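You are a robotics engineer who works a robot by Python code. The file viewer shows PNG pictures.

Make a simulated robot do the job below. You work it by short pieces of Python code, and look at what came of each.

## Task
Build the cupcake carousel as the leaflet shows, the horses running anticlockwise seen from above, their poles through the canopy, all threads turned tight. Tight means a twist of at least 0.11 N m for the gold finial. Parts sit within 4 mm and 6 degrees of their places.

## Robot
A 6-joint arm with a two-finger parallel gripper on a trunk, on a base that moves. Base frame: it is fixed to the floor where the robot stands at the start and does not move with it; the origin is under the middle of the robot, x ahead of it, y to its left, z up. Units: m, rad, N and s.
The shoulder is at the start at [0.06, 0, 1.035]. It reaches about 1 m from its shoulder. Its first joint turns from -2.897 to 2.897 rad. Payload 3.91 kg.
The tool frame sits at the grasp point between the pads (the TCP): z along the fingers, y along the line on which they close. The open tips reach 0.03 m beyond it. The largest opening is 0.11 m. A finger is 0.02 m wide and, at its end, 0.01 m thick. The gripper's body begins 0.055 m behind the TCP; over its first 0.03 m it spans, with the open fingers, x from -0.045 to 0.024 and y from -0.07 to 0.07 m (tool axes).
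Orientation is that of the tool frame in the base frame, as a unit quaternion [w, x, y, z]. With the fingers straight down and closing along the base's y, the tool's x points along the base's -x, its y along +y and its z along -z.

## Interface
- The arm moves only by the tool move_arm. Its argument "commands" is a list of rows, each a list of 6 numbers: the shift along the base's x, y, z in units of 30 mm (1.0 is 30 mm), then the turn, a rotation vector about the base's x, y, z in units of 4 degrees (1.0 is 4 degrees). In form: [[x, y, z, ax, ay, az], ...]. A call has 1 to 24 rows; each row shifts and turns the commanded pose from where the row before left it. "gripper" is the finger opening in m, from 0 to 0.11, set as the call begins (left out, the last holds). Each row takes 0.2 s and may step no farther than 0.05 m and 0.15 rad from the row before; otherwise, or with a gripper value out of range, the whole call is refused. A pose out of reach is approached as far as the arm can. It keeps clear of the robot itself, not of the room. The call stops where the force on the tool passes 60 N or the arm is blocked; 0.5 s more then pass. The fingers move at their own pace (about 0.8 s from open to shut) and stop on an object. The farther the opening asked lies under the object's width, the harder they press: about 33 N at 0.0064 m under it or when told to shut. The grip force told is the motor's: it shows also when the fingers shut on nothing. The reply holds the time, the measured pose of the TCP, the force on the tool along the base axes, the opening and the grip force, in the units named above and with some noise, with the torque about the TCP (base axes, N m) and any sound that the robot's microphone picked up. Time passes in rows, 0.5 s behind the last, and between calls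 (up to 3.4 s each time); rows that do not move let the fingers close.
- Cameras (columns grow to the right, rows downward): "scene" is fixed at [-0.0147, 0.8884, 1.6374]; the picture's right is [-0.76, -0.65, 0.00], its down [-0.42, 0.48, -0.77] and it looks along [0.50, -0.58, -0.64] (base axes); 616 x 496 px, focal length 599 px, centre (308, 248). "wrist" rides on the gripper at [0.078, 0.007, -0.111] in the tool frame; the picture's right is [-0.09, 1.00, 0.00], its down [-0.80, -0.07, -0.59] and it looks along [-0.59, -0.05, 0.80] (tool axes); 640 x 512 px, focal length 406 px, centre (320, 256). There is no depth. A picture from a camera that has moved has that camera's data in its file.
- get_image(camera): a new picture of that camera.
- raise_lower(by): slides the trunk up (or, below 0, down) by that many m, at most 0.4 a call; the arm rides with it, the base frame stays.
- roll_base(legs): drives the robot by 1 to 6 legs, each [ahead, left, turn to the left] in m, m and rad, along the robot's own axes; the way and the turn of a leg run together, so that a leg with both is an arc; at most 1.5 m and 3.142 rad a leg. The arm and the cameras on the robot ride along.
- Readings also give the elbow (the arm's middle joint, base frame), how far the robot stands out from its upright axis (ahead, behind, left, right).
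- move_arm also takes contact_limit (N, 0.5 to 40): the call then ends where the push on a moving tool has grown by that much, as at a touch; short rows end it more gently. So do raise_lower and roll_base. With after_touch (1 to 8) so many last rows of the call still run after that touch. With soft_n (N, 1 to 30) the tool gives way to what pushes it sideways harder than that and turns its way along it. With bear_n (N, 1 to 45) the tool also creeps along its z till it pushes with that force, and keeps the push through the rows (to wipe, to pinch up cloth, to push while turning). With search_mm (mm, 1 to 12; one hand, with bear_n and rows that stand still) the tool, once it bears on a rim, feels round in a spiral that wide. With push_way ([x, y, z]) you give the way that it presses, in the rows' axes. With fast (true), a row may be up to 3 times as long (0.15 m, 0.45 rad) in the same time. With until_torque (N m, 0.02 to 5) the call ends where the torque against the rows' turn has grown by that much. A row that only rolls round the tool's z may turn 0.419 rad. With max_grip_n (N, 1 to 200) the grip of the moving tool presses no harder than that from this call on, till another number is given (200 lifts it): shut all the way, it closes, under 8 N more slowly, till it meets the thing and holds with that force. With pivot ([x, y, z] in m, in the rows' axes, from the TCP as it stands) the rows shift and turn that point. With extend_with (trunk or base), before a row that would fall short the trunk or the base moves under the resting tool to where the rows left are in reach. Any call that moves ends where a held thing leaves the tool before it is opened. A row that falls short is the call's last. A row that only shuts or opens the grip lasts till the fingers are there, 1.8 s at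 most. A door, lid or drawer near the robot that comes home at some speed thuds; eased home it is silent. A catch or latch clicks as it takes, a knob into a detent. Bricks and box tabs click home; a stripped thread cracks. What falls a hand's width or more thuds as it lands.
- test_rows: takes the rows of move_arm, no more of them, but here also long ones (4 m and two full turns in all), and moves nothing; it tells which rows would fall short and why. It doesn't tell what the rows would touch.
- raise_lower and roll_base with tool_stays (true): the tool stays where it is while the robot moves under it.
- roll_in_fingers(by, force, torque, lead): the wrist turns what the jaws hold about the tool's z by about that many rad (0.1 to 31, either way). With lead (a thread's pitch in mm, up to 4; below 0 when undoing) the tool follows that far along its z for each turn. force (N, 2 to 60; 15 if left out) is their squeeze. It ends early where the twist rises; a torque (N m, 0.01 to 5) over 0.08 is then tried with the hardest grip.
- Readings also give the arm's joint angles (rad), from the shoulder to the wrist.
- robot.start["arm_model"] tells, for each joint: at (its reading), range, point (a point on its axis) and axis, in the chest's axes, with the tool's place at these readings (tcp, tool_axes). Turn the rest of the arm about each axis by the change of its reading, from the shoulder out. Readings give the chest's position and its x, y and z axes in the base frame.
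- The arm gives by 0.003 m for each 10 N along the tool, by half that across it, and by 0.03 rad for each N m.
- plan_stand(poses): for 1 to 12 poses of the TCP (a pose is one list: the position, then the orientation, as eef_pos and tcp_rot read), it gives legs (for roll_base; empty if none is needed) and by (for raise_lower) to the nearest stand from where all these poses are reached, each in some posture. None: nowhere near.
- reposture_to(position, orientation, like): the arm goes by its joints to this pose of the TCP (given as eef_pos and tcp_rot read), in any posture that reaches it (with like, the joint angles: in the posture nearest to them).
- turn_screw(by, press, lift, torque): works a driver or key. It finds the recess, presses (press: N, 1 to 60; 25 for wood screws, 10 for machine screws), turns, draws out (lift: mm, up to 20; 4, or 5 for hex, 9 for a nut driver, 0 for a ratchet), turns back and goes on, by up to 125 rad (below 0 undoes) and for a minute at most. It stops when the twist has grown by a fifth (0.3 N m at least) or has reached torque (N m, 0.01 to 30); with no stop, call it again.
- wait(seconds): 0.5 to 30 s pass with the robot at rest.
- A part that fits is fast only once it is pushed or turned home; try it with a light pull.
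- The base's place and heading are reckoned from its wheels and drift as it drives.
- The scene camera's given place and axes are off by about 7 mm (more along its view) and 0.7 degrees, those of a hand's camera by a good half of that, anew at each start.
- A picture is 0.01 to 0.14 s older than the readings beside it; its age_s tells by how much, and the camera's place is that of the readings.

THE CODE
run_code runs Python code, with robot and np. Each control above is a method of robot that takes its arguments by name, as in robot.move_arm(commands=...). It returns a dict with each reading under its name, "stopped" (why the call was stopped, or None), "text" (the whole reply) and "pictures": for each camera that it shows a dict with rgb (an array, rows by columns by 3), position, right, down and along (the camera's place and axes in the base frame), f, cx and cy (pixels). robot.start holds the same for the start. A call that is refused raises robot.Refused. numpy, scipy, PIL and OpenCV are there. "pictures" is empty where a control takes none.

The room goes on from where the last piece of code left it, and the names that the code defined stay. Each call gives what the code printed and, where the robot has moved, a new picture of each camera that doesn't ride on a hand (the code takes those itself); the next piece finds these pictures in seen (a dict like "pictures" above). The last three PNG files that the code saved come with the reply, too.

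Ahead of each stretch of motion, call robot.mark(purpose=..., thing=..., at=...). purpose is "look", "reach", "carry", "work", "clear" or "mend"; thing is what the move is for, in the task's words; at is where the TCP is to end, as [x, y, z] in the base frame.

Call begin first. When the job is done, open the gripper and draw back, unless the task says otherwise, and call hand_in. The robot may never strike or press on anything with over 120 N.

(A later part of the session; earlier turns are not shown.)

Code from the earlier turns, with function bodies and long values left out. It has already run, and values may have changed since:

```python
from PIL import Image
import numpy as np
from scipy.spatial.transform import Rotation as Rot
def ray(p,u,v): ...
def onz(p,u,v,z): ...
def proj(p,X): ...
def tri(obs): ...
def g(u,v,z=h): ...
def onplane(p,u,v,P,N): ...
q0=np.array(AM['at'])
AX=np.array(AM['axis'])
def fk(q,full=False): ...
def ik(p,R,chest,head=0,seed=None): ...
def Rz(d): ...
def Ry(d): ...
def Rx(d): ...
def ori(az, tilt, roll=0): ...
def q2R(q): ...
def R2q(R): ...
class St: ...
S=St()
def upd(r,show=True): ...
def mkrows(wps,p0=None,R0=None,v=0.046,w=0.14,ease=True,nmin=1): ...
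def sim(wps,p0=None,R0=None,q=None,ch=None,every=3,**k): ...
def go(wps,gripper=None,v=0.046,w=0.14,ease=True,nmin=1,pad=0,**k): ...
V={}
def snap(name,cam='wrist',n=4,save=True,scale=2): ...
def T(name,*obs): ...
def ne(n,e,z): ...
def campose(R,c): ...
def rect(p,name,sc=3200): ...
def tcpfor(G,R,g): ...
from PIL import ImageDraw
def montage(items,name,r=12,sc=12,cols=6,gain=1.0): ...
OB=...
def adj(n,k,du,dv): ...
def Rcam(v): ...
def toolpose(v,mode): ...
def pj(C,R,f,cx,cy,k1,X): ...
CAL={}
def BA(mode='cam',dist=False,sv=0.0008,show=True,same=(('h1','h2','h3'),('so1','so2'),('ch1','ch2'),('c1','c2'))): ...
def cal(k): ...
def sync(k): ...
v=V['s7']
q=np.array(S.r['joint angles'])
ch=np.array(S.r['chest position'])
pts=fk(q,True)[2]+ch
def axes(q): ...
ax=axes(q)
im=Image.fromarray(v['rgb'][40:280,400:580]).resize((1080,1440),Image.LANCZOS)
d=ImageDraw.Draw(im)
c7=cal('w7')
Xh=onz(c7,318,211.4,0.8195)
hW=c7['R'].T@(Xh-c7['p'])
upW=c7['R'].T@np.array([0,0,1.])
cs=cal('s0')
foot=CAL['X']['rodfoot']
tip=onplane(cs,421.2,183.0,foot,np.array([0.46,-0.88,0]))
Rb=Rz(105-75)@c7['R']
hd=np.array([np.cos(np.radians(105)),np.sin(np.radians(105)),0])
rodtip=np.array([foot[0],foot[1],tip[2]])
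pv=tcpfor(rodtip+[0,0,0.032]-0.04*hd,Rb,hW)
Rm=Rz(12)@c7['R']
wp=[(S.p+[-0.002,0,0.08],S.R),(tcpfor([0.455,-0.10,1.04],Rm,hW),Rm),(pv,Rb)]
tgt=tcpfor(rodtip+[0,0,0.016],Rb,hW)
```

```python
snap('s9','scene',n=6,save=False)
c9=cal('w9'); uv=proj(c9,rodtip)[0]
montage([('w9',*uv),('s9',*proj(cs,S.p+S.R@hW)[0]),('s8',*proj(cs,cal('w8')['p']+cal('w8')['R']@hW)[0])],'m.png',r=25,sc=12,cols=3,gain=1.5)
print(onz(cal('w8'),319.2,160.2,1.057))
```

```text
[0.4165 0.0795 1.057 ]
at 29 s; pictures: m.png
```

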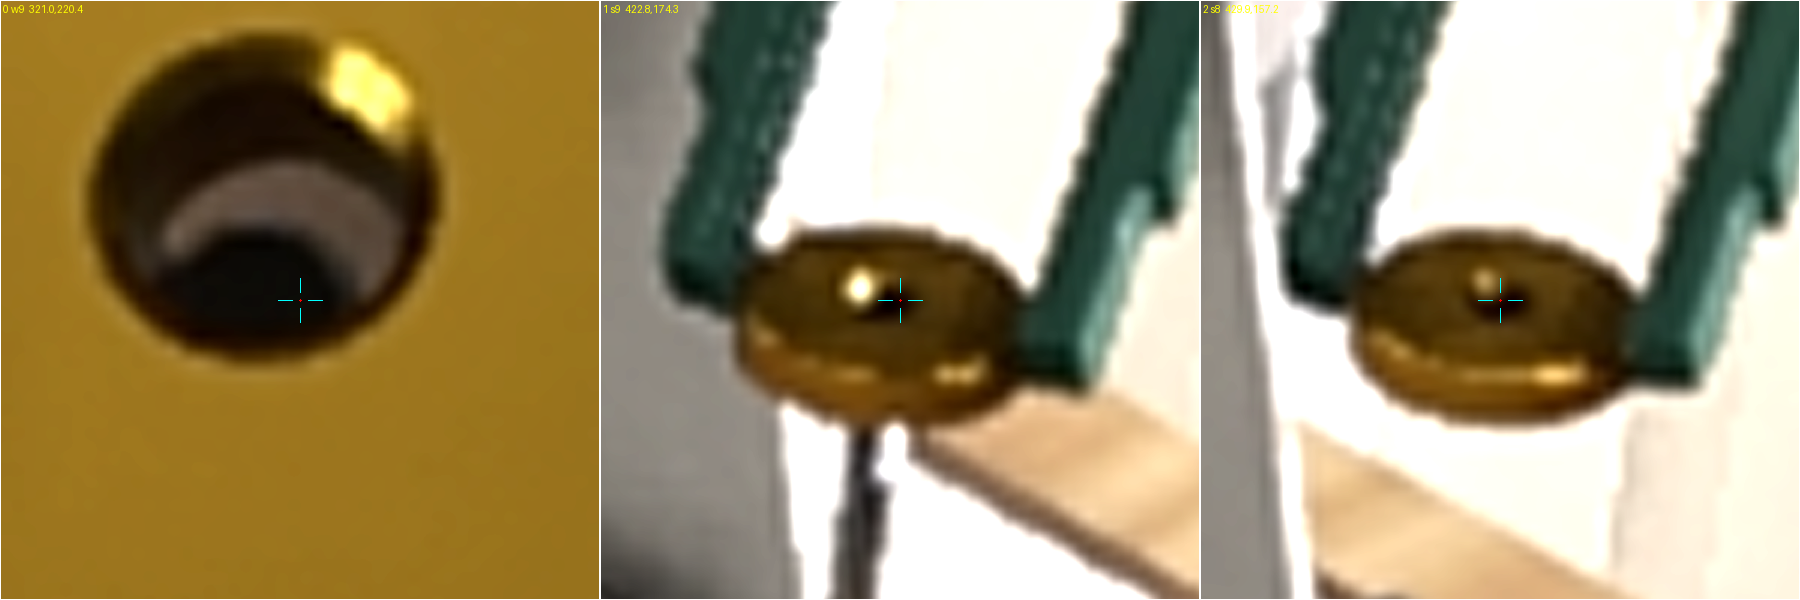

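```python
tip9=onz(c9,317.5,223.5,1.057); d=tip9-(S.p+S.R@hW); print(d*1000)
def mm(x,y,z,rx=0,ry=0,rz=0): return [x/30,y/30,z/30,rx/4,ry/4,rz/4]
rows=[mm(d[0]*1000,d[1]*1000,-2)]+[mm(0,0,-2)]+[mm(0,0,-3)]*8
r=upd(robot.move_arm(commands=rows,contact_limit=4)); print(r['text'])
snap('w10',n=4); sync('w10'); print('hole - tip mm',(S.p+S.R@hW-rodtip)*1000)
```

```text
[ -1.4978   0.7353 -16.7319]
t 30.1 p [0.4178 0.0635 1.0834] z [-0.2015  0.761  -0.6167] x [-0.1639  0.5946  0.7872] F [0.4, 0.0, -1.0] T [0.02, -0.03, -0.04] open 0.043 33.1 q [0.473, 0.553, 0.0, 1.625, 0.63, 1.649, 0.654] stop stopped in row 5: the force on the tool changed by as much as was asked; the commanded pose now lies on the row's line, as far along as the tool got
time_s: 30.1
eef_pos: [0.4178, 0.0635, 1.0834]
tcp_rot: [-0.346, 0.546, 0.714, 0.268]
contact_force: [0.4, 0.0, -1.0]
torque: [0.02, -0.03, -0.04]
opening: 0.043
grasp_force: 33.1
joint angles: [0.473, 0.553, 0.0, 1.625, 0.63, 1.649, 0.654]
elbow: [0.2656, 0.066, 1.4884]
joints allow a turn about the tool's z of: [2.269, -3.665]
trunk travel left (down, up): [-0.511, 0.029]
robot x, y, heading: [0.0399, 0.1429, 0.001]
stands out: [0.513, 0.28, 0.28, 0.301]
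chest position: [0.0409, 0.1475, 1.0957]
chest axes: [[1.0, 0.0035, -0.0009], [-0.0035, 1.0, 0.0007], [0.0009, -0.0007, 1.0]]
stopped in row 5: the force on the tool changed by as much as was asked; the commanded pose now lies on the row's line, as far along as the tool got
hole - tip mm [-0.8448 -0.9144  8.5557]
at 30 s; pictures: scene, w10.png
```

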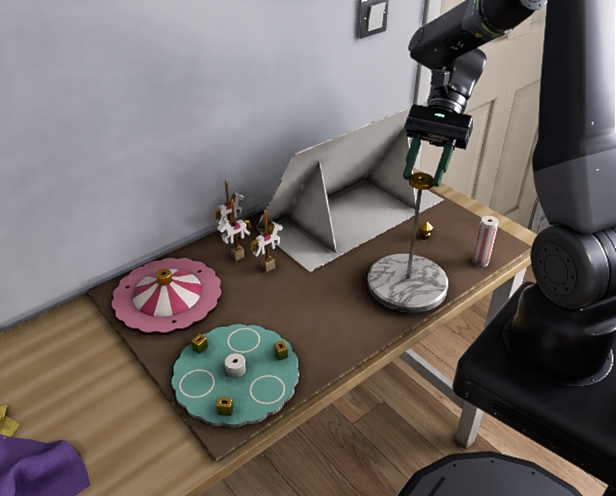

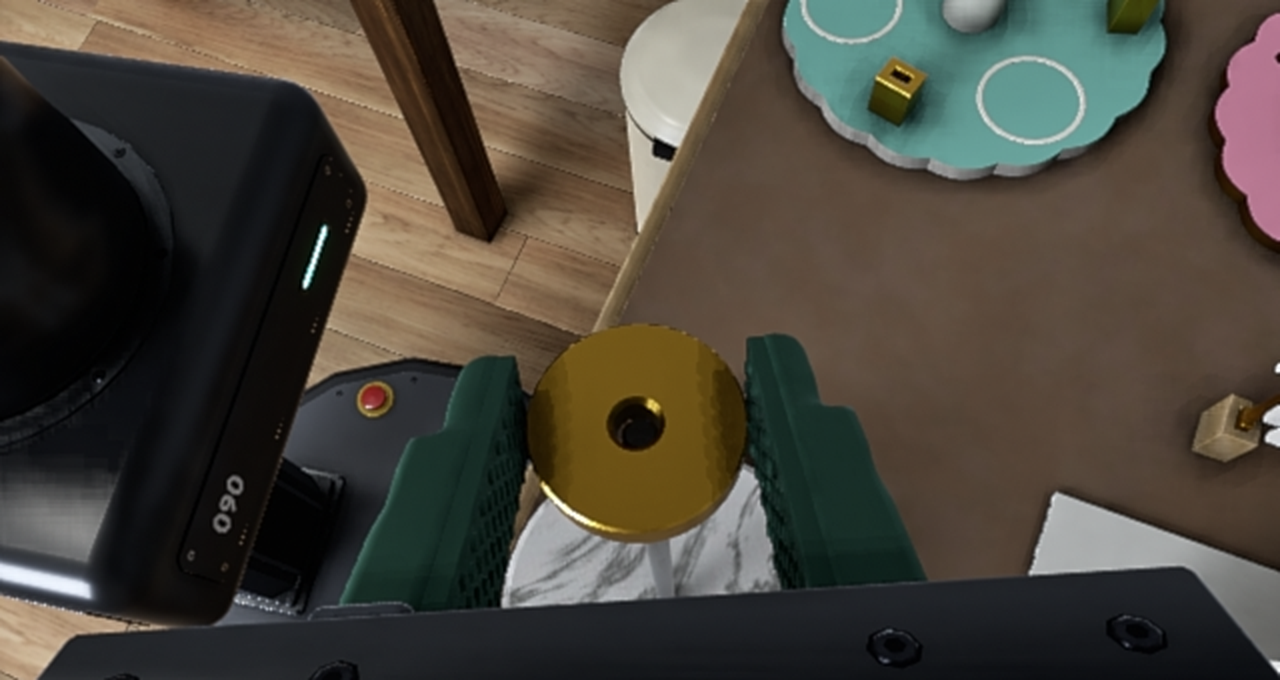

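```python
c10=cal('w10')
print([proj(c10,S.p+S.R@hW-[0,0,z])[0] for z in (0,0.008,0.01)])
montage([('w10',318,215),('w9',318,215),('w8',318,215)],'m.png',r=20,sc=14,cols=3,gain=3)
```

```text
[array([318. , 211.4]), array([319.2936, 218.6503]), array([319.5983, 220.3577])]
at 30 s; pictures: m.png
```

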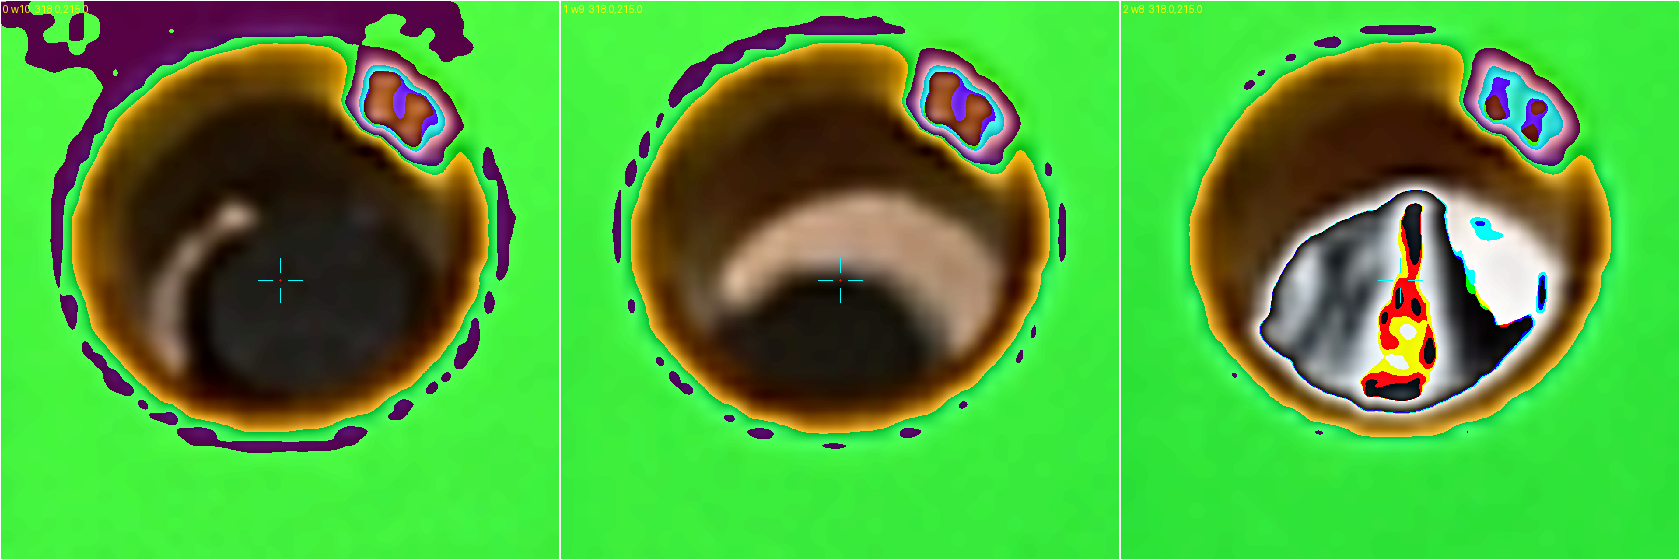

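```python
rows=[mm(0.7,0.45,0),mm(0,0,-1.5),mm(0,0,-1.5),mm(0,0,-2)]+[mm(0,0,-4)]*5
r=upd(robot.move_arm(commands=rows,contact_limit=7))
snap('w11',n=2); sync('w11'); print('hole - tip mm',(S.p+S.R@hW-rodtip)*1000)
```

```text
t 32.3 p [0.4184 0.0642 1.0572] z [-0.2003  0.762  -0.6158] x [-0.1643  0.5935  0.7878] F [0.1, 0.1, -2.4] T [-0.03, 0.01, 0.0] open 0.043 32.8 q [0.471, 0.602, 0.0, 1.642, 0.63, 1.593, 0.614] stop None
hole - tip mm [ -1.0072  -0.089  -16.4902]
at 32 s; pictures: scene, w11.png
```

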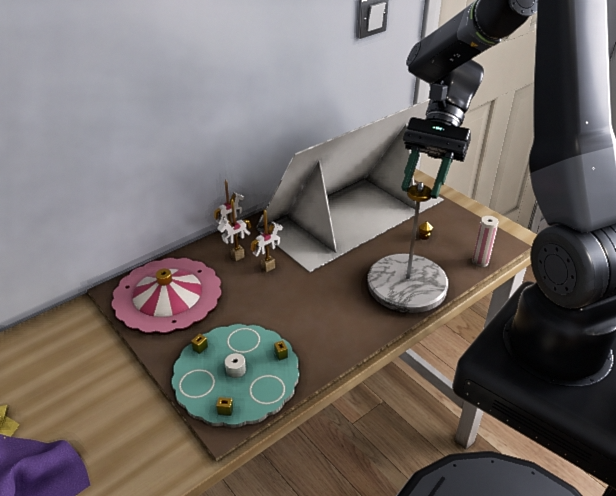

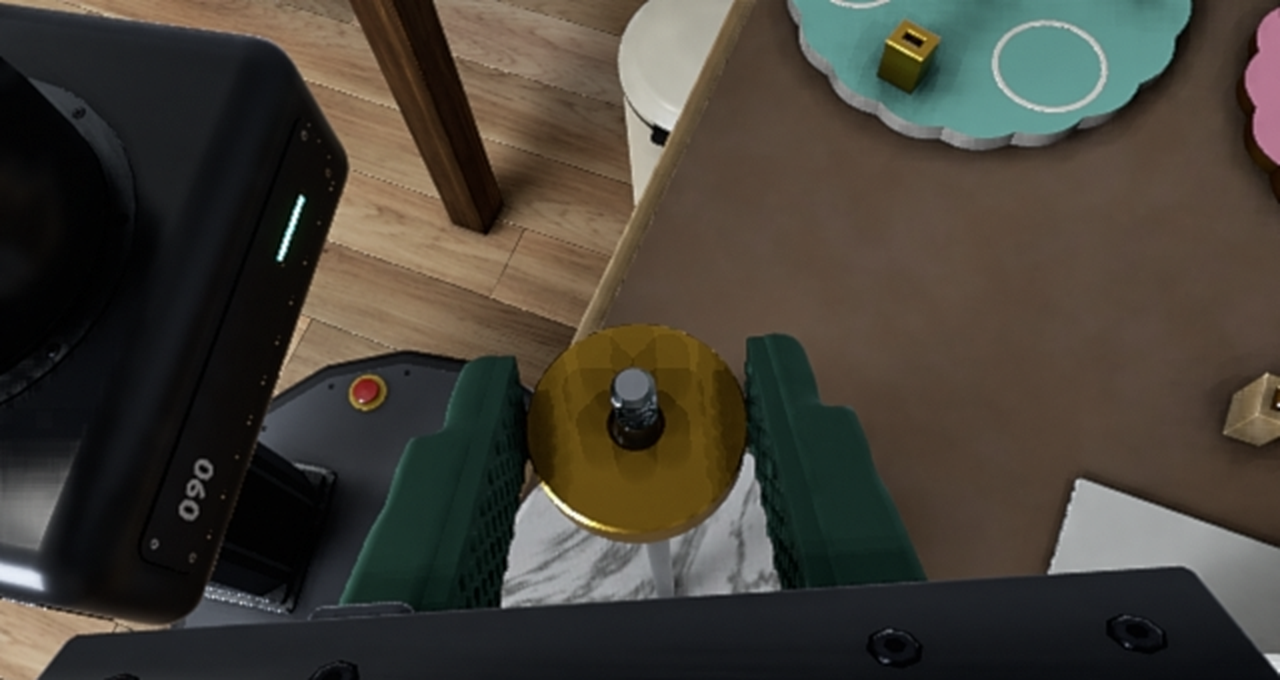

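```python
rows=[mm(0.04,0,-12)]*16+[mm(0,0,-2)]*7
r=upd(robot.move_arm(commands=rows,contact_limit=6)); print(r['text'])
snap('w12',n=3); sync('w12'); print('hole top',(S.p+S.R@hW))
```

```text
t 41.9 p [0.4185 0.065  0.858 ] z [-0.2028  0.7615 -0.6156] x [-0.1631  0.5936  0.7881] F [-1.2, 0.3, -2.2] T [-0.03, 0.01, 0.02] open 0.0428 32.9 q [0.473, 1.065, 0.0, 1.621, 0.668, 1.243, 0.347] stop stopped in row 23: the force on the tool changed by as much as was asked; the commanded pose now lies on the row's line, as far along as the tool got
time_s: 41.9
eef_pos: [0.4185, 0.065, 0.858]
tcp_rot: [-0.347, 0.546, 0.714, 0.268]
contact_force: [-1.2, 0.3, -2.2]
torque: [-0.03, 0.01, 0.02]
opening: 0.0428
grasp_force: 32.9
joint angles: [0.473, 1.065, 0.0, 1.621, 0.668, 1.243, 0.347]
elbow: [0.4144, -0.009, 1.3483]
joints allow a turn about the tool's z of: [2.618, -3.316]
trunk travel left (down, up): [-0.511, 0.029]
robot x, y, heading: [0.0399, 0.1429, 0.001]
stands out: [0.532, 0.28, 0.28, 0.302]
chest position: [0.0413, 0.1473, 1.0957]
chest axes: [[1.0, 0.0035, -0.0012], [-0.0035, 1.0, 0.0009], [0.0012, -0.0009, 1.0]]
stopped in row 23: the force on the tool changed by as much as was asked; the commanded pose now lies on the row's line, as far along as the tool got
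hole top [0.4175 0.0805 0.8406]
at 42 s; pictures: scene, w12.png
```

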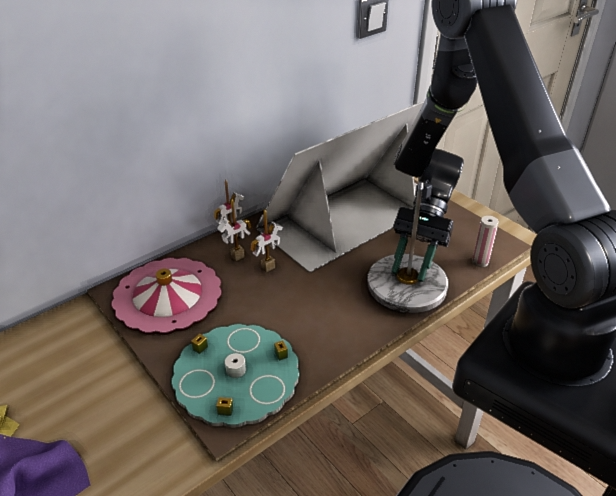

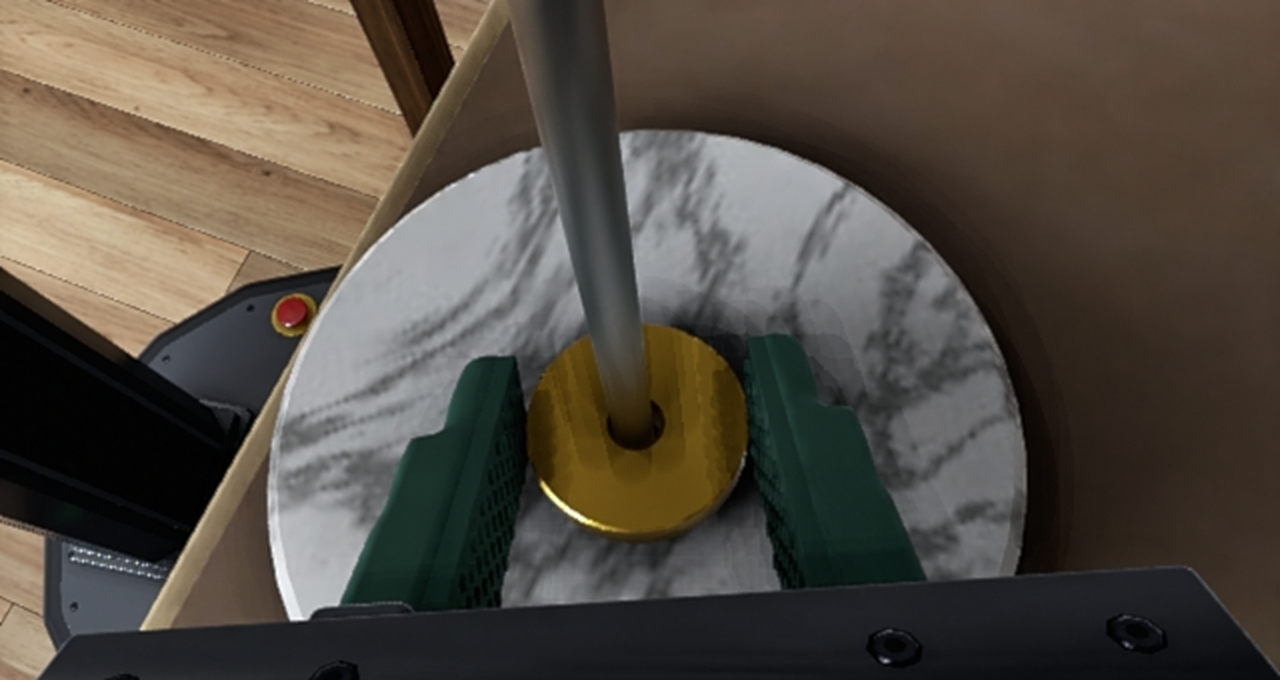

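```python
def TC(name,*obs):
    X,res=tri([(cal(k),u,v) for k,u,v in obs]); print(name,X,np.round(res,1).tolist()); return X
TC('ring',('s0',731.5/3,1020/3),('w1',635/2,207/2),('w9',1021/2,109/2),('w8',1004/2,67.5/2),('w11',1050/2,66/2))
TC('so1',('s0',*OB['so1']['s0']),('w1',*OB['so1']['w1']),('w9',894/2,86/2),('w8',881/2,45/2))
hub=CAL['X']['hub']; print(hub)
TD=50; Rg=ori(118,TD,180); gC=np.array([-0.0095,0,0.03])  # lowest tip corner
hg=np.array([np.cos(np.radians(118)),np.sin(np.radians(118)),0])
pv=tcpfor([hub[0],hub[1],0.885]-0.008*hg,Rg,gC)
wp=[(S.p-0.03*hd+[0,0,0.05],S.R),(S.p-0.035*hd+[0,0,0.21],S.R),([0.455,0.13,1.135],ori(110,51,180)),([0.51,0.36,1.06],Rg),(pv,Rg)]
q=sim(wp,every=2); sim([(pv-[0,0,0.065],Rg)],pv,Rg,q)
print(robot.test_rows(commands=mkrows(wp)[0][:24])['text'],len(mkrows(wp)[0]))
```

```text
ring [0.5574 0.4019 0.818 ] [[0.8, 0.3], [0.2, -0.6], [1.7, -0.9], [-0.4, 0.5], [0.5, -0.1]]
so1 [0.482  0.3834 0.8423] [[0.9, -0.1], [0.1, -1.5], [1.7, -0.9], [0.1, 0.8]]
[0.5199 0.4601 0.8427]
0 [0.422 0.064 0.858] [0.46 1.07 1.62 0.67 1.25 0.35] 0.0 elb [ 0.42 -0.01  1.35] fa [ 0.42 -0.01  1.22] wr [ 0.46 -0.09  0.98]
2 [0.429 0.036 0.902] [0.51 0.98 1.58 0.62 1.36 0.41] 0.0 elb [ 0.39 -0.01  1.38] fa [ 0.41 -0.02  1.25] wr [ 0.47 -0.12  1.03]
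4 [0.43  0.032 0.991] [0.51 0.78 1.59 0.6  1.51 0.52] 0.0 elb [0.34 0.01 1.44] fa [ 0.37 -0.01  1.32] wr [ 0.47 -0.12  1.12]
6 [0.432 0.033 1.079] [0.51 0.61 1.55 0.6  1.69 0.64] 0.0 elb [0.28 0.05 1.48] fa [0.34 0.01 1.37] wr [ 0.48 -0.12  1.21]
8 [0.448 0.102 1.129] [0.34 0.49 1.54 0.67 1.73 0.79] 0.0 elb [0.25 0.09 1.5 ] fa [0.33 0.07 1.4 ] wr [ 0.5  -0.05  1.26]
10 [0.469 0.187 1.129] [0.13 0.48 1.54 0.74 1.64 0.9 ] 0.0 elb [0.25 0.12 1.5 ] fa [0.34 0.11 1.41] wr [0.53 0.04 1.26]
12 [0.488 0.271 1.106] [-0.06  0.54  1.52  0.8   1.52  0.97] 0.0 elb [0.28 0.16 1.49] fa [0.36 0.16 1.39] wr [0.55 0.13 1.24]
14 [0.507 0.349 1.068] [-0.22  0.65  1.46  0.85  1.41  1.  ] 0.0 elb [0.32 0.19 1.47] fa [0.39 0.21 1.37] wr [0.58 0.21 1.2 ]
16 [0.522 0.405 1.002] [-0.32  0.81  1.4   0.9   1.29  0.97] 0.0 elb [0.36 0.23 1.43] fa [0.42 0.25 1.32] wr [0.6  0.27 1.13]
18 [0.53  0.434 0.929] [-0.36  0.97  1.34  0.95  1.2   0.9 ] 0.0 elb [0.41 0.26 1.38] fa [0.46 0.28 1.27] wr [0.6  0.29 1.06]
19 [0.532 0.438 0.912] [-0.37  1.01  1.33  0.96  1.18  0.88] 0.0 elb [0.42 0.27 1.37] fa [0.46 0.28 1.25] wr [0.61 0.3  1.04]
0 [0.532 0.438 0.912] [-0.37  1.01  1.33  0.96  1.18  0.88] 0.0 elb [0.42 0.27 1.37] fa [0.46 0.28 1.25] wr [0.61 0.3  1.04]
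2 [0.532 0.438 0.847] [-0.36  1.14  1.29  1.    1.13  0.79] 0.0 elb [0.45 0.28 1.32] fa [0.48 0.29 1.2 ] wr [0.61 0.3  0.98]
every row is in reach 19
at 42 s; pictures: scene
```

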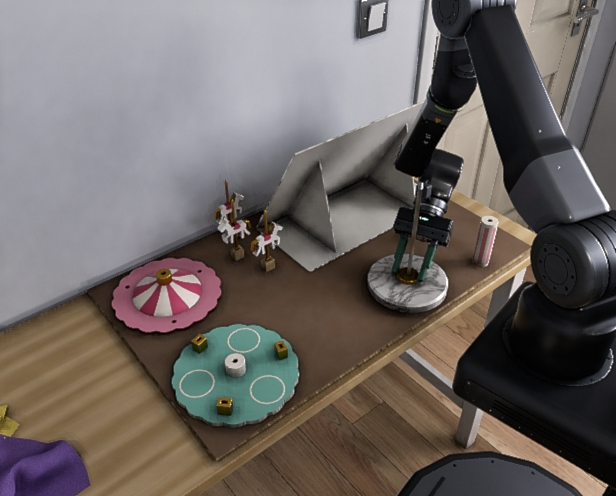

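```python
robot.mark(purpose='clear',thing='gold washer',at=(S.p+[0,0,0.24]).tolist())
upd(robot.move_arm(commands=[[0]*6],gripper=0.06),show=False); sync('w12')
wp=[(S.p+[-0.003,-0.008,0.05],S.R),(S.p+[-0.003,-0.01,0.22],S.R),([0.445,0.14,1.135],ori(110,51,180)),([0.505,0.37,1.06],Rg),(pv,Rg)]
rows,pk,rk=mkrows(wp)
robot.mark(purpose='reach',thing='deck',at=(pv-[0,0,0.063]).tolist())
go(wp,pad=4)
snap('w13',n=5); sync('w13'); print(proj(cal('w13'),hub))
```

```text
t 47.8 p [0.5282 0.4385 0.9114] z [-0.3615  0.6722 -0.6461] x [-0.3069  0.5685  0.7633] F [0.6, 0.6, -0.1] T [0.02, 0.04, 0.01] open 0.0598 0.0 q [-0.36, 1.004, 0.0, 1.34, 0.962, 1.18, 0.873] stop None
   err mm [-3.4  0.4 -0.2] deg [-0.19 -0.16  0.31]
[[328.8202 229.6055]]
at 48 s; pictures: scene, w13.png
```

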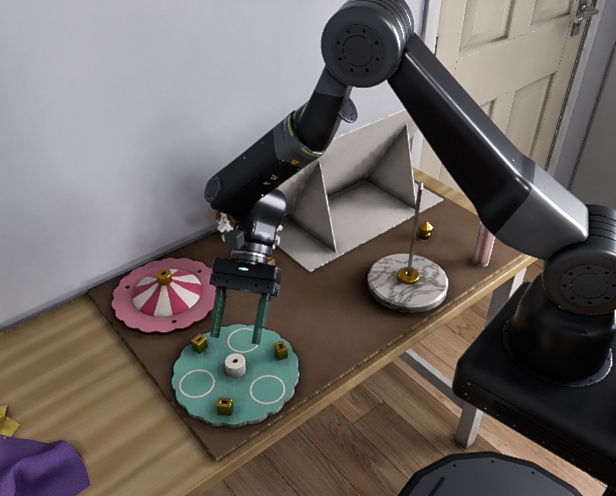

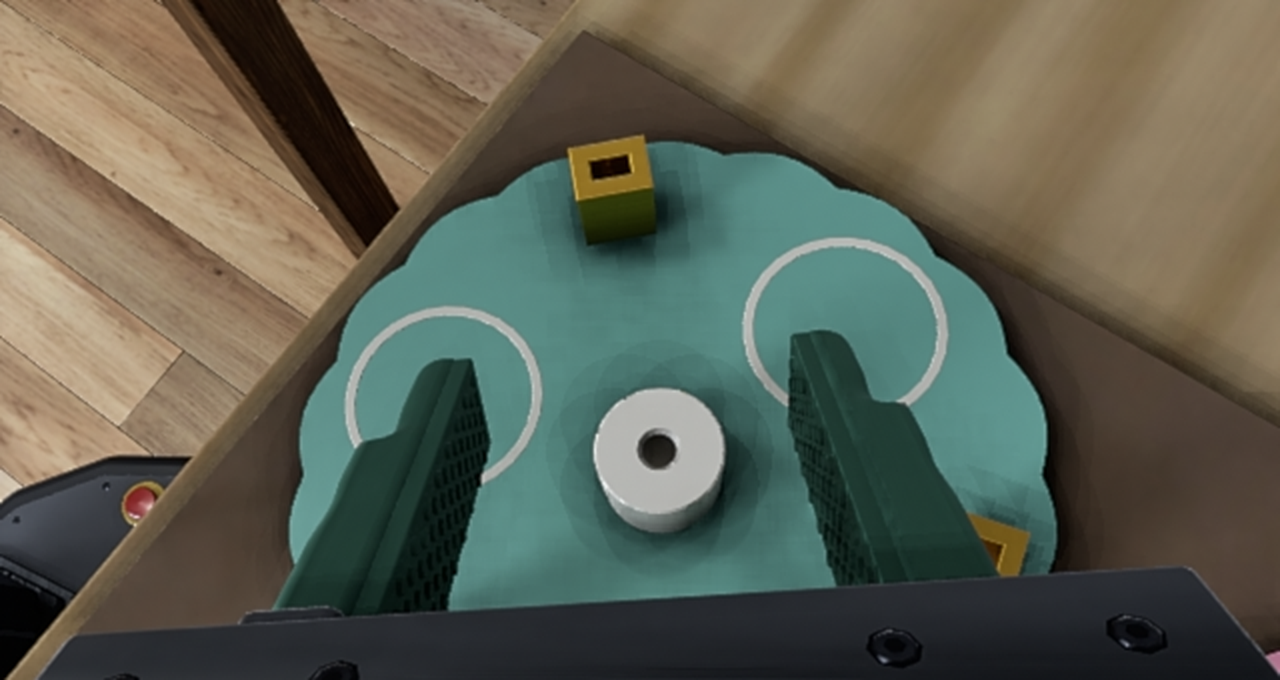

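```python
c13=cal('w13')
TC('hub',('s0',*OB['hub']['s0']),('w1',*OB['hub']['w1']),('w13',328.8,224.6))
TC('so3',('s0',673.5/3,1205/3),('w13',611/2,167/2))
hub13=onz(c13,328.8,224.6,0.8425); print(hub13, 'dia',np.linalg.norm(onz(c13,594/2,452/2,0.8425)-onz(c13,725/2,450/2,0.8425)))
so3=onz(c13,305.5,83.5,0.842); print('so3',so3,np.linalg.norm((so3-hub13)[:2]),np.degrees(np.arctan2(*(so3-hub13)[1::-1])))
print([onz(c13,u/2,v/2,0.842) for u,v in ((568,149),(644,135),(654,187),(577,202),(588,162),(628,153),(634,173),(592,181))])
tgt=tcpfor(np.array([hub13[0],hub13[1],0.8215])+0.001*hg,Rg,gC)
go([(tgt,Rg)],v=0.025,gripper=0.052,pad=1)
snap('w14',n=3,save=False); sync('w14'); c14=cal('w14'); print('corner',S.p+S.R@gC, proj(c14,hub13))
Image.fromarray(V['w14']['rgb'][:340]).resize((1280,680),Image.LANCZOS).save('w14.png')
```

```text
hub [0.5189 0.4605 0.8451] [[0.4, -0.5], [2.2, -1.5], [-1.6, 2.2]]
so3 [0.4721 0.5308 0.8433] [[-0.3, -0.0], [-0.9, 0.4]]
[0.5188 0.4625 0.8425] dia 0.03344206951708065
so3 [0.4719 0.532  0.842 ] 0.08382110487921114 123.99462075183193
[array([0.4581, 0.5325, 0.842 ]), array([0.4761, 0.5449, 0.842 ]), array([0.4857, 0.531 , 0.842 ]), array([0.4679, 0.5184, 0.842 ]), array([0.4652, 0.531 , 0.842 ]), array([0.4744, 0.5379, 0.842 ]), array([0.4787, 0.5328, 0.842 ]), array([0.4689, 0.526 , 0.842 ])]
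t 49.2 p [0.5245 0.45   0.8479] z [-0.3581  0.6738 -0.6463] x [-0.2999  0.5725  0.7631] F [-0.3, -0.7, 0.0] T [0.0, 0.01, -0.01] open 0.0517 0.0 q [-0.375, 1.131, 0.0, 1.307, 1.009, 1.115, 0.799] stop None
   err mm [-1.7  1.5 -0.2] deg [-0.31  0.03 -0.15]
corner [0.518  0.4627 0.822 ] [[317.1008 199.2592]]
at 49 s; pictures: scene, w14.png
```

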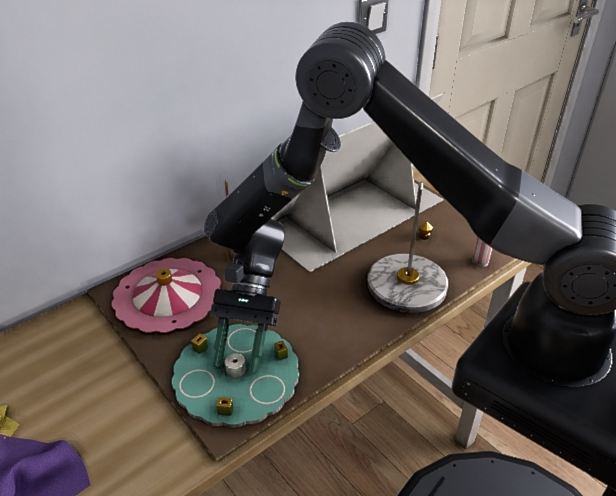

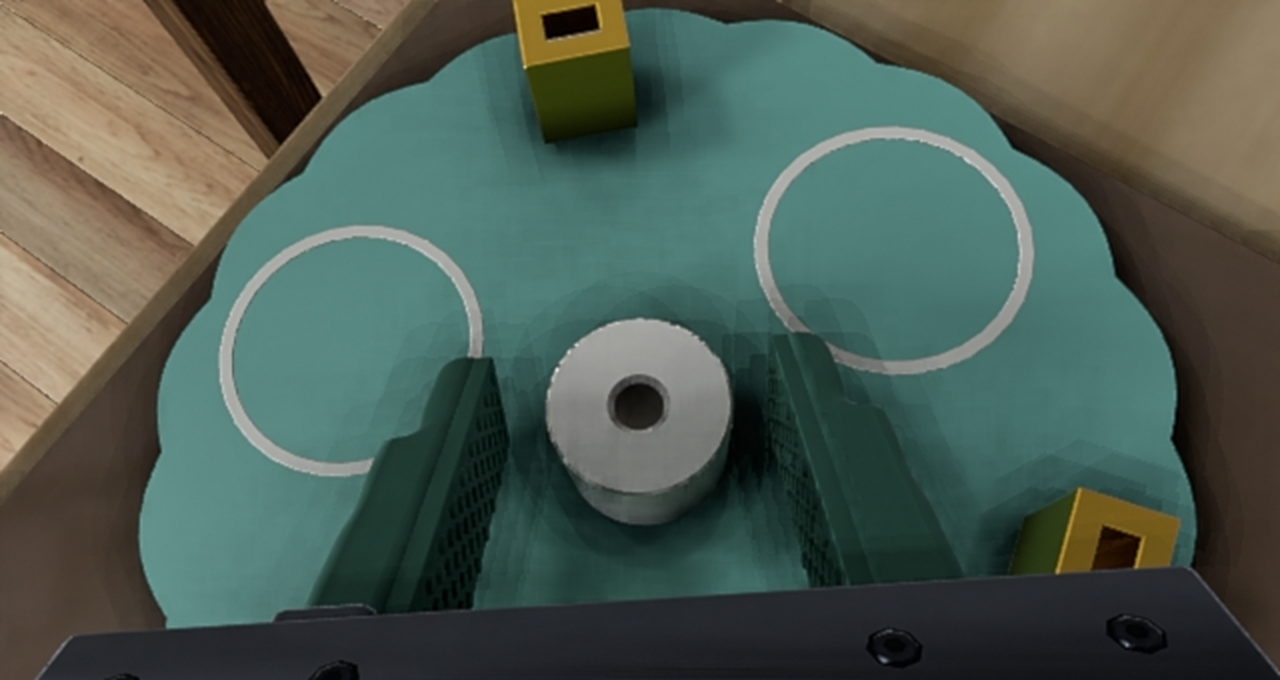

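```python
r=upd(robot.move_arm(commands=[[0]*6]*4,gripper=0.0))
snap('w15',n=4,save=False); sync('w15'); c15=cal('w15')
Rb2=Rz(105-118)@c15['R']
robot.mark(purpose='carry',thing='deck',at=tcpfor([0.4165,0.08,0.853],Rb2,gC).tolist())
wp=[(S.p+[-0.002,-0.003,0.06],S.R),([0.495,0.35,1.06],Rz(-4)@S.R),([0.455,0.20,1.125],Rz(-9)@S.R),(tcpfor([0.4165,0.0797,1.057+0.012+0.012],Rb2,gC),Rb2)]
sim(wp,v=0.035,every=2)
montage([('w15',319,202)],'m.png',r=60,sc=8,cols=1)
```

```text
t 50.6 p [0.5246 0.4503 0.8478] z [-0.3544  0.6794 -0.6425] x [-0.3013  0.5675  0.7663] F [-1.8, 0.2, 0.1] T [0.22, 0.09, 0.08] open 0.0335 33.1 q [-0.375, 1.131, 0.0, 1.307, 1.012, 1.114, 0.794] stop None
0 [0.526 0.45  0.848] [-0.38  1.13  1.3   1.01  1.12  0.8 ] 0.0 elb [0.44 0.29 1.32] fa [0.48 0.3  1.2 ] wr [0.6  0.31 0.98]
2 [0.525 0.448 0.889] [-0.38  1.05  1.33  0.99  1.15  0.85] 0.0 elb [0.42 0.28 1.35] fa [0.46 0.29 1.24] wr [0.6  0.31 1.02]
4 [0.519 0.433 0.955] [-0.36  0.9   1.4   0.96  1.2   0.93] 0.0 elb [0.39 0.26 1.4 ] fa [0.44 0.28 1.29] wr [0.59 0.29 1.09]
6 [0.509 0.398 1.012] [-0.3   0.75  1.46  0.92  1.26  0.98] 0.0 elb [0.35 0.23 1.44] fa [0.41 0.24 1.33] wr [0.58 0.26 1.14]
8 [0.495 0.35  1.06 ] [-0.22  0.63  1.52  0.88  1.34  1.  ] 0.0 elb [0.31 0.19 1.47] fa [0.38 0.21 1.37] wr [0.56 0.21 1.19]
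10 [0.48  0.295 1.096] [-0.1   0.52  1.57  0.84  1.43  1.  ] 0.0 elb [0.27 0.17 1.49] fa [0.35 0.17 1.39] wr [0.54 0.15 1.23]
12 [0.464 0.233 1.121] [0.04 0.45 1.6  0.79 1.53 0.96] 0.0 elb [0.24 0.14 1.5 ] fa [0.32 0.14 1.41] wr [0.52 0.09 1.25]
14 [0.447 0.168 1.125] [0.2  0.43 1.62 0.73 1.6  0.88] 0.0 elb [0.23 0.12 1.51] fa [0.31 0.11 1.41] wr [0.49 0.02 1.26]
16 [0.43  0.102 1.118] [0.37 0.46 1.62 0.66 1.66 0.78] 0.0 elb [0.24 0.1  1.5 ] fa [0.31 0.07 1.4 ] wr [ 0.47 -0.05  1.25]
18 [0.421 0.063 1.108] [0.46 0.49 1.61 0.62 1.68 0.71] 0.0 elb [0.25 0.08 1.5 ] fa [0.31 0.04 1.4 ] wr [ 0.46 -0.09  1.24]
at 51 s; pictures: scene, m.png
```

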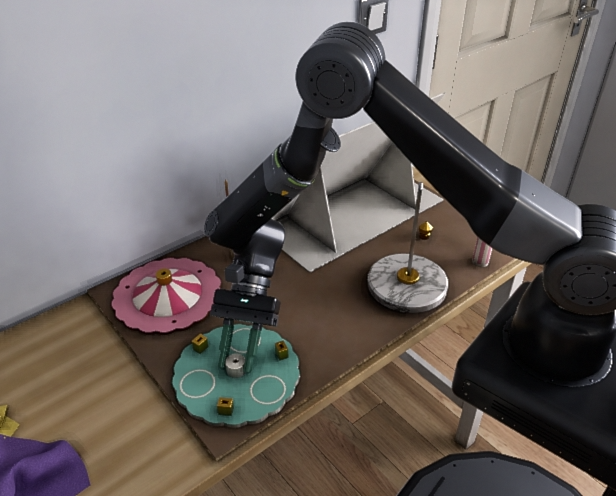

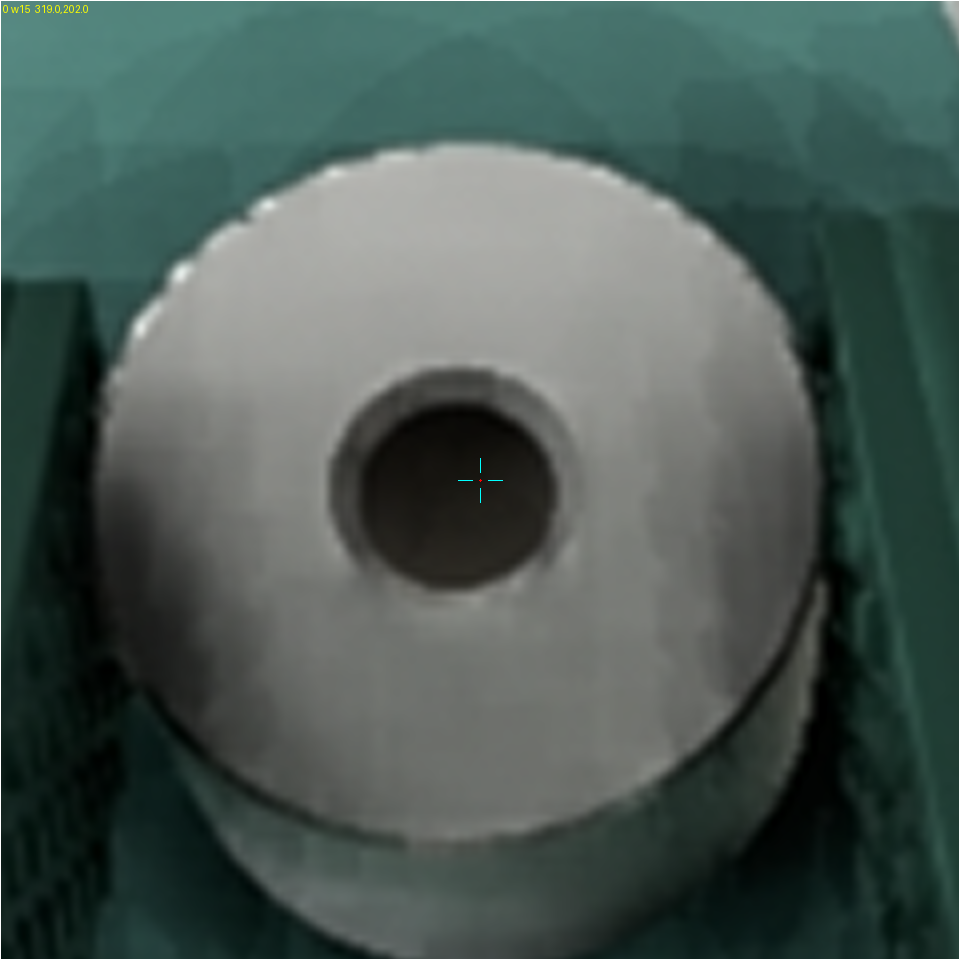

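```python
def circ(c,pts,z):
    P=np.array([onz(c,u,v,z)[:2] for u,v in pts]); A=np.c_[2*P,np.ones(len(P))]; s=np.linalg.lstsq(A,(P**2).sum(1),rcond=None)[0]
    return np.r_[s[:2],z],np.sqrt(s[2]+s[0]**2+s[1]**2)
def crop2px(pts,u0,v0,r,sc): return [(u0-r+a/sc,v0-r+b/sc) for a,b in pts]
pts=crop2px([(480,141),(95,490),(822,490),(440,846),(180,270),(710,235),(720,740),(200,755)],319,202,60,8)
for z in (0.838,0.840,0.8425,0.845): print(circ(c15,pts,z))
print(circ(cal('w7'),[(263.8,215),(374.3,211),(320,161.5),(318,266.5)],0.8195))
Xh,_=circ(c15,pts,0.8415); hD=c15['R'].T@(Xh-c15['p']); upD=c15['R'].T@np.array([0,0,1.]); print(hD,upD)
# hub top 0.0315 over the deck's underside
wp[-1]=(tcpfor([0.416,0.0797,1.057+0.0315+0.010],Rb2,hD),Rb2)
go(wp,v=0.035,pad=5)
snap('w16',n=4); sync('w16'); c16=cal('w16'); snap('s16','scene',n=8,save=False)
H=S.p+S.R@hD; print('hub top',H,(H-rodtip)*1000,'axis',S.R@upD)
montage([('w16',319,202),('s16',*proj(cs,H)[0])],'m.png',r=60,sc=8,cols=2)
```

```text
(array([0.5181, 0.4644, 0.838 ]), np.float64(0.016981615395608673))
(array([0.5186, 0.4638, 0.84  ]), np.float64(0.01673958821411041))
(array([0.5191, 0.463 , 0.8425]), np.float64(0.016437054237233406))
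(array([0.5197, 0.4622, 0.845 ]), np.float64(0.016134520260362183))
(array([ 0.4792, -0.1757,  0.8195]), np.float64(0.021407390538053423))
[ 0.0046 -0.      0.0163] [ 0.7658  0.001  -0.643 ]
t 56.1 p [0.4188 0.0634 1.1055] z [-0.1891  0.7398 -0.6457] x [-0.1642  0.6245  0.7636] F [-1.3, -0.5, -2.3] T [-0.04, 0.01, 0.02] open 0.0335 32.7 q [0.466, 0.496, 0.0, 1.611, 0.62, 1.672, 0.709] stop None
   err mm [-1.2 -1.4  0. ] deg [-0.16 -0.18 -0.36]
hub top [0.4167 0.0769 1.0988] [ 0.2231 -2.7842 41.7512] axis [0.0012 0.0015 1.    ]
at 56 s; pictures: scene, w16.png, m.png
```

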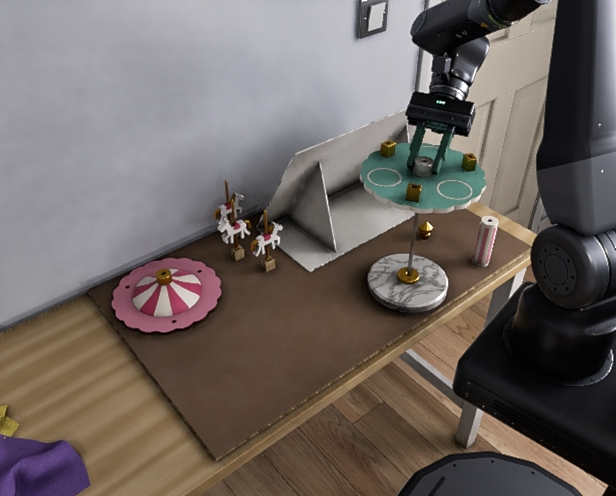

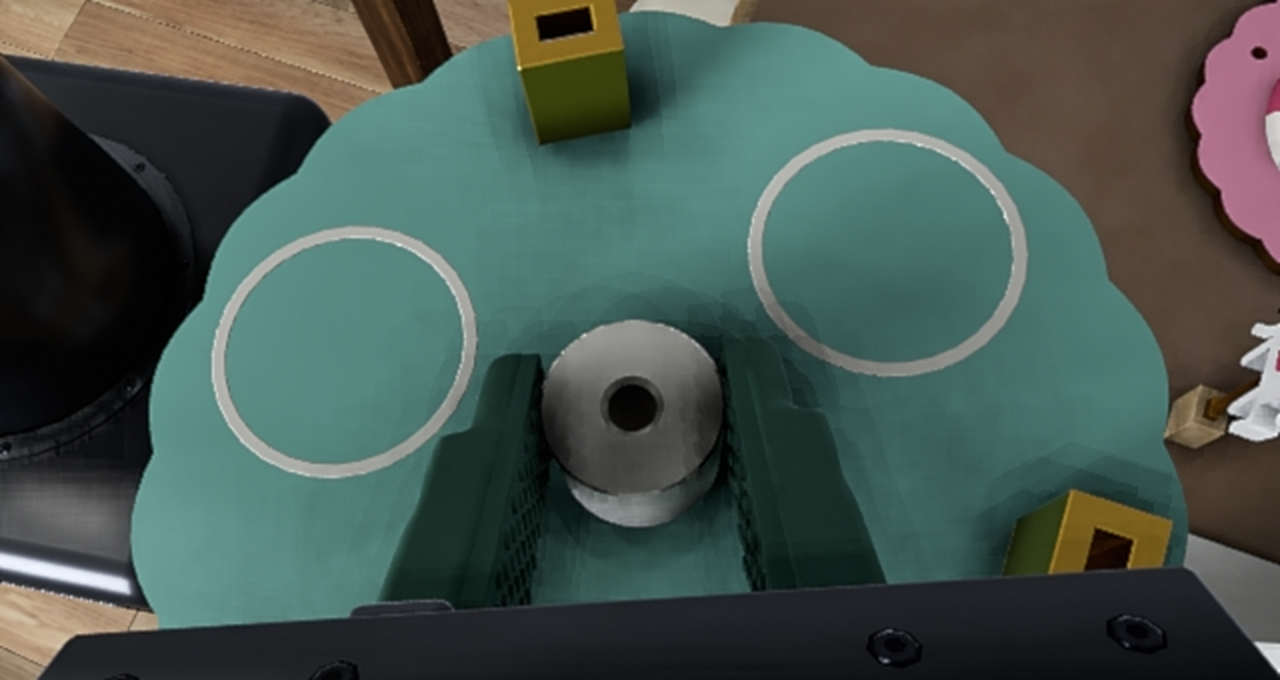

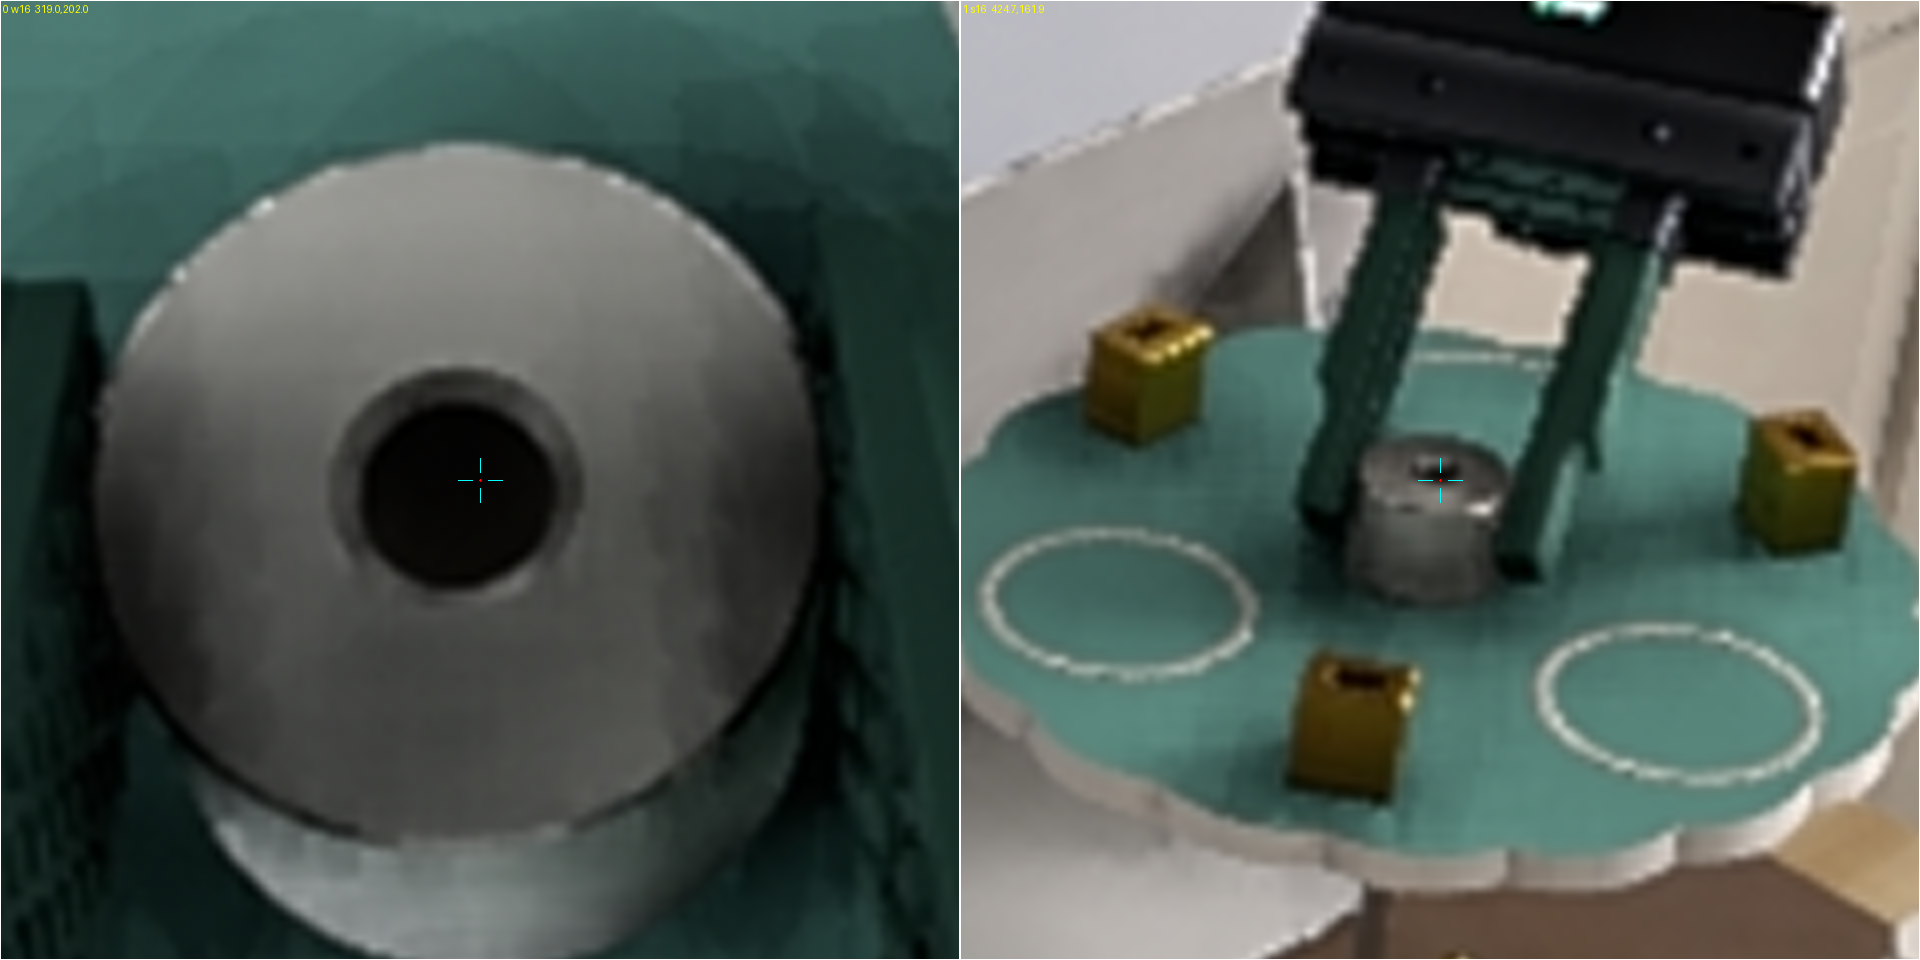

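```python
for k,uv in (('w8',(319.2,160.2)),('w9',(317.5,223.5)),('w10',(321.2,217.9)),('w11',(316.3,192.3))):
    c=cal(k); t=onz(c,*uv,1.057); de=V[k]['tp']-c['p']; print(k,'tip by cam',t,'eef-cam',(de*1000).round(1),'tip by eef',onz(dict(c,position=c['position']+de),*uv,1.057))
print((V['w16']['tp']-c16['p'])*1000, H)
for k,uv,h in (('8',(429.9-0.6,157.2+0.0),hW),('9',(422.8-1.3,174.3+0.1),hW),('16',(424.7-0.8,161.9-0.6),hD)):
    c=cal('w'+k); P=c['p']+c['R']@h; Q=onz(cs,*uv,P[2]); print(k,((Q-P)*1000).round(1),Q)
```

```text
w8 tip by cam [0.4165 0.0795 1.057 ] eef-cam [-2.1 -0.  -0.3] tip by eef [0.4145 0.0792 1.057 ]
w9 tip by cam [0.4153 0.078  1.057 ] eef-cam [-0.3  0.9 -0.7] tip by eef [0.4151 0.0786 1.057 ]
w10 tip by cam [0.4162 0.0794 1.057 ] eef-cam [-2.2  0.9  0.2] tip by eef [0.414  0.0804 1.057 ]
w11 tip by cam [0.4158 0.0803 1.057 ] eef-cam [-1.4  0.8 -1. ] tip by eef [0.4146 0.0806 1.057 ]
[-1.8     1.4011 -0.2532] [0.4167 0.0769 1.0988]
8 [0.9 0.6 0. ] [0.427  0.0425 1.0887]
9 [1.6 1.7 0. ] [0.4183 0.079  1.0737]
16 [ 2.1 -0.8  0. ] [0.4187 0.0761 1.0988]
at 56 s; pictures: none, as the robot has not moved
```

```python
rows=[mm(-0.9,2.2,-2),mm(0,0,-3),mm(0,0,-3)]+[mm(0,0,-1.5)]*4+[mm(0,0,-3)]*4+[mm(0,0,-5)]*5
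r=upd(robot.move_arm(commands=rows,contact_limit=5))
snap('w17',n=2); sync('w17'); H=S.p+S.R@hD; print('hub top',H,(H-rodtip)*1000,'axis',S.R@upD)
```

```text
t 58.0 p [0.4191 0.0641 1.0949] z [-0.1891  0.7398 -0.6457] x [-0.1642  0.6245  0.7636] F [-0.6, 1.1, -2.3] T [0.0, -0.03, 0.01] open 0.0335 33.0 q [0.461, 0.513, 0.0, 1.625, 0.621, 1.646, 0.695] stop stopped in row 7: the force on the tool changed by as much as was asked; the commanded pose now lies on the row's line, as far along as the tool got
hub top [0.4164 0.079  1.0886] [-0.0523 -0.7049 31.6283] axis [ 0.0005 -0.0005  1.    ]
at 58 s; pictures: scene, w17.png
```

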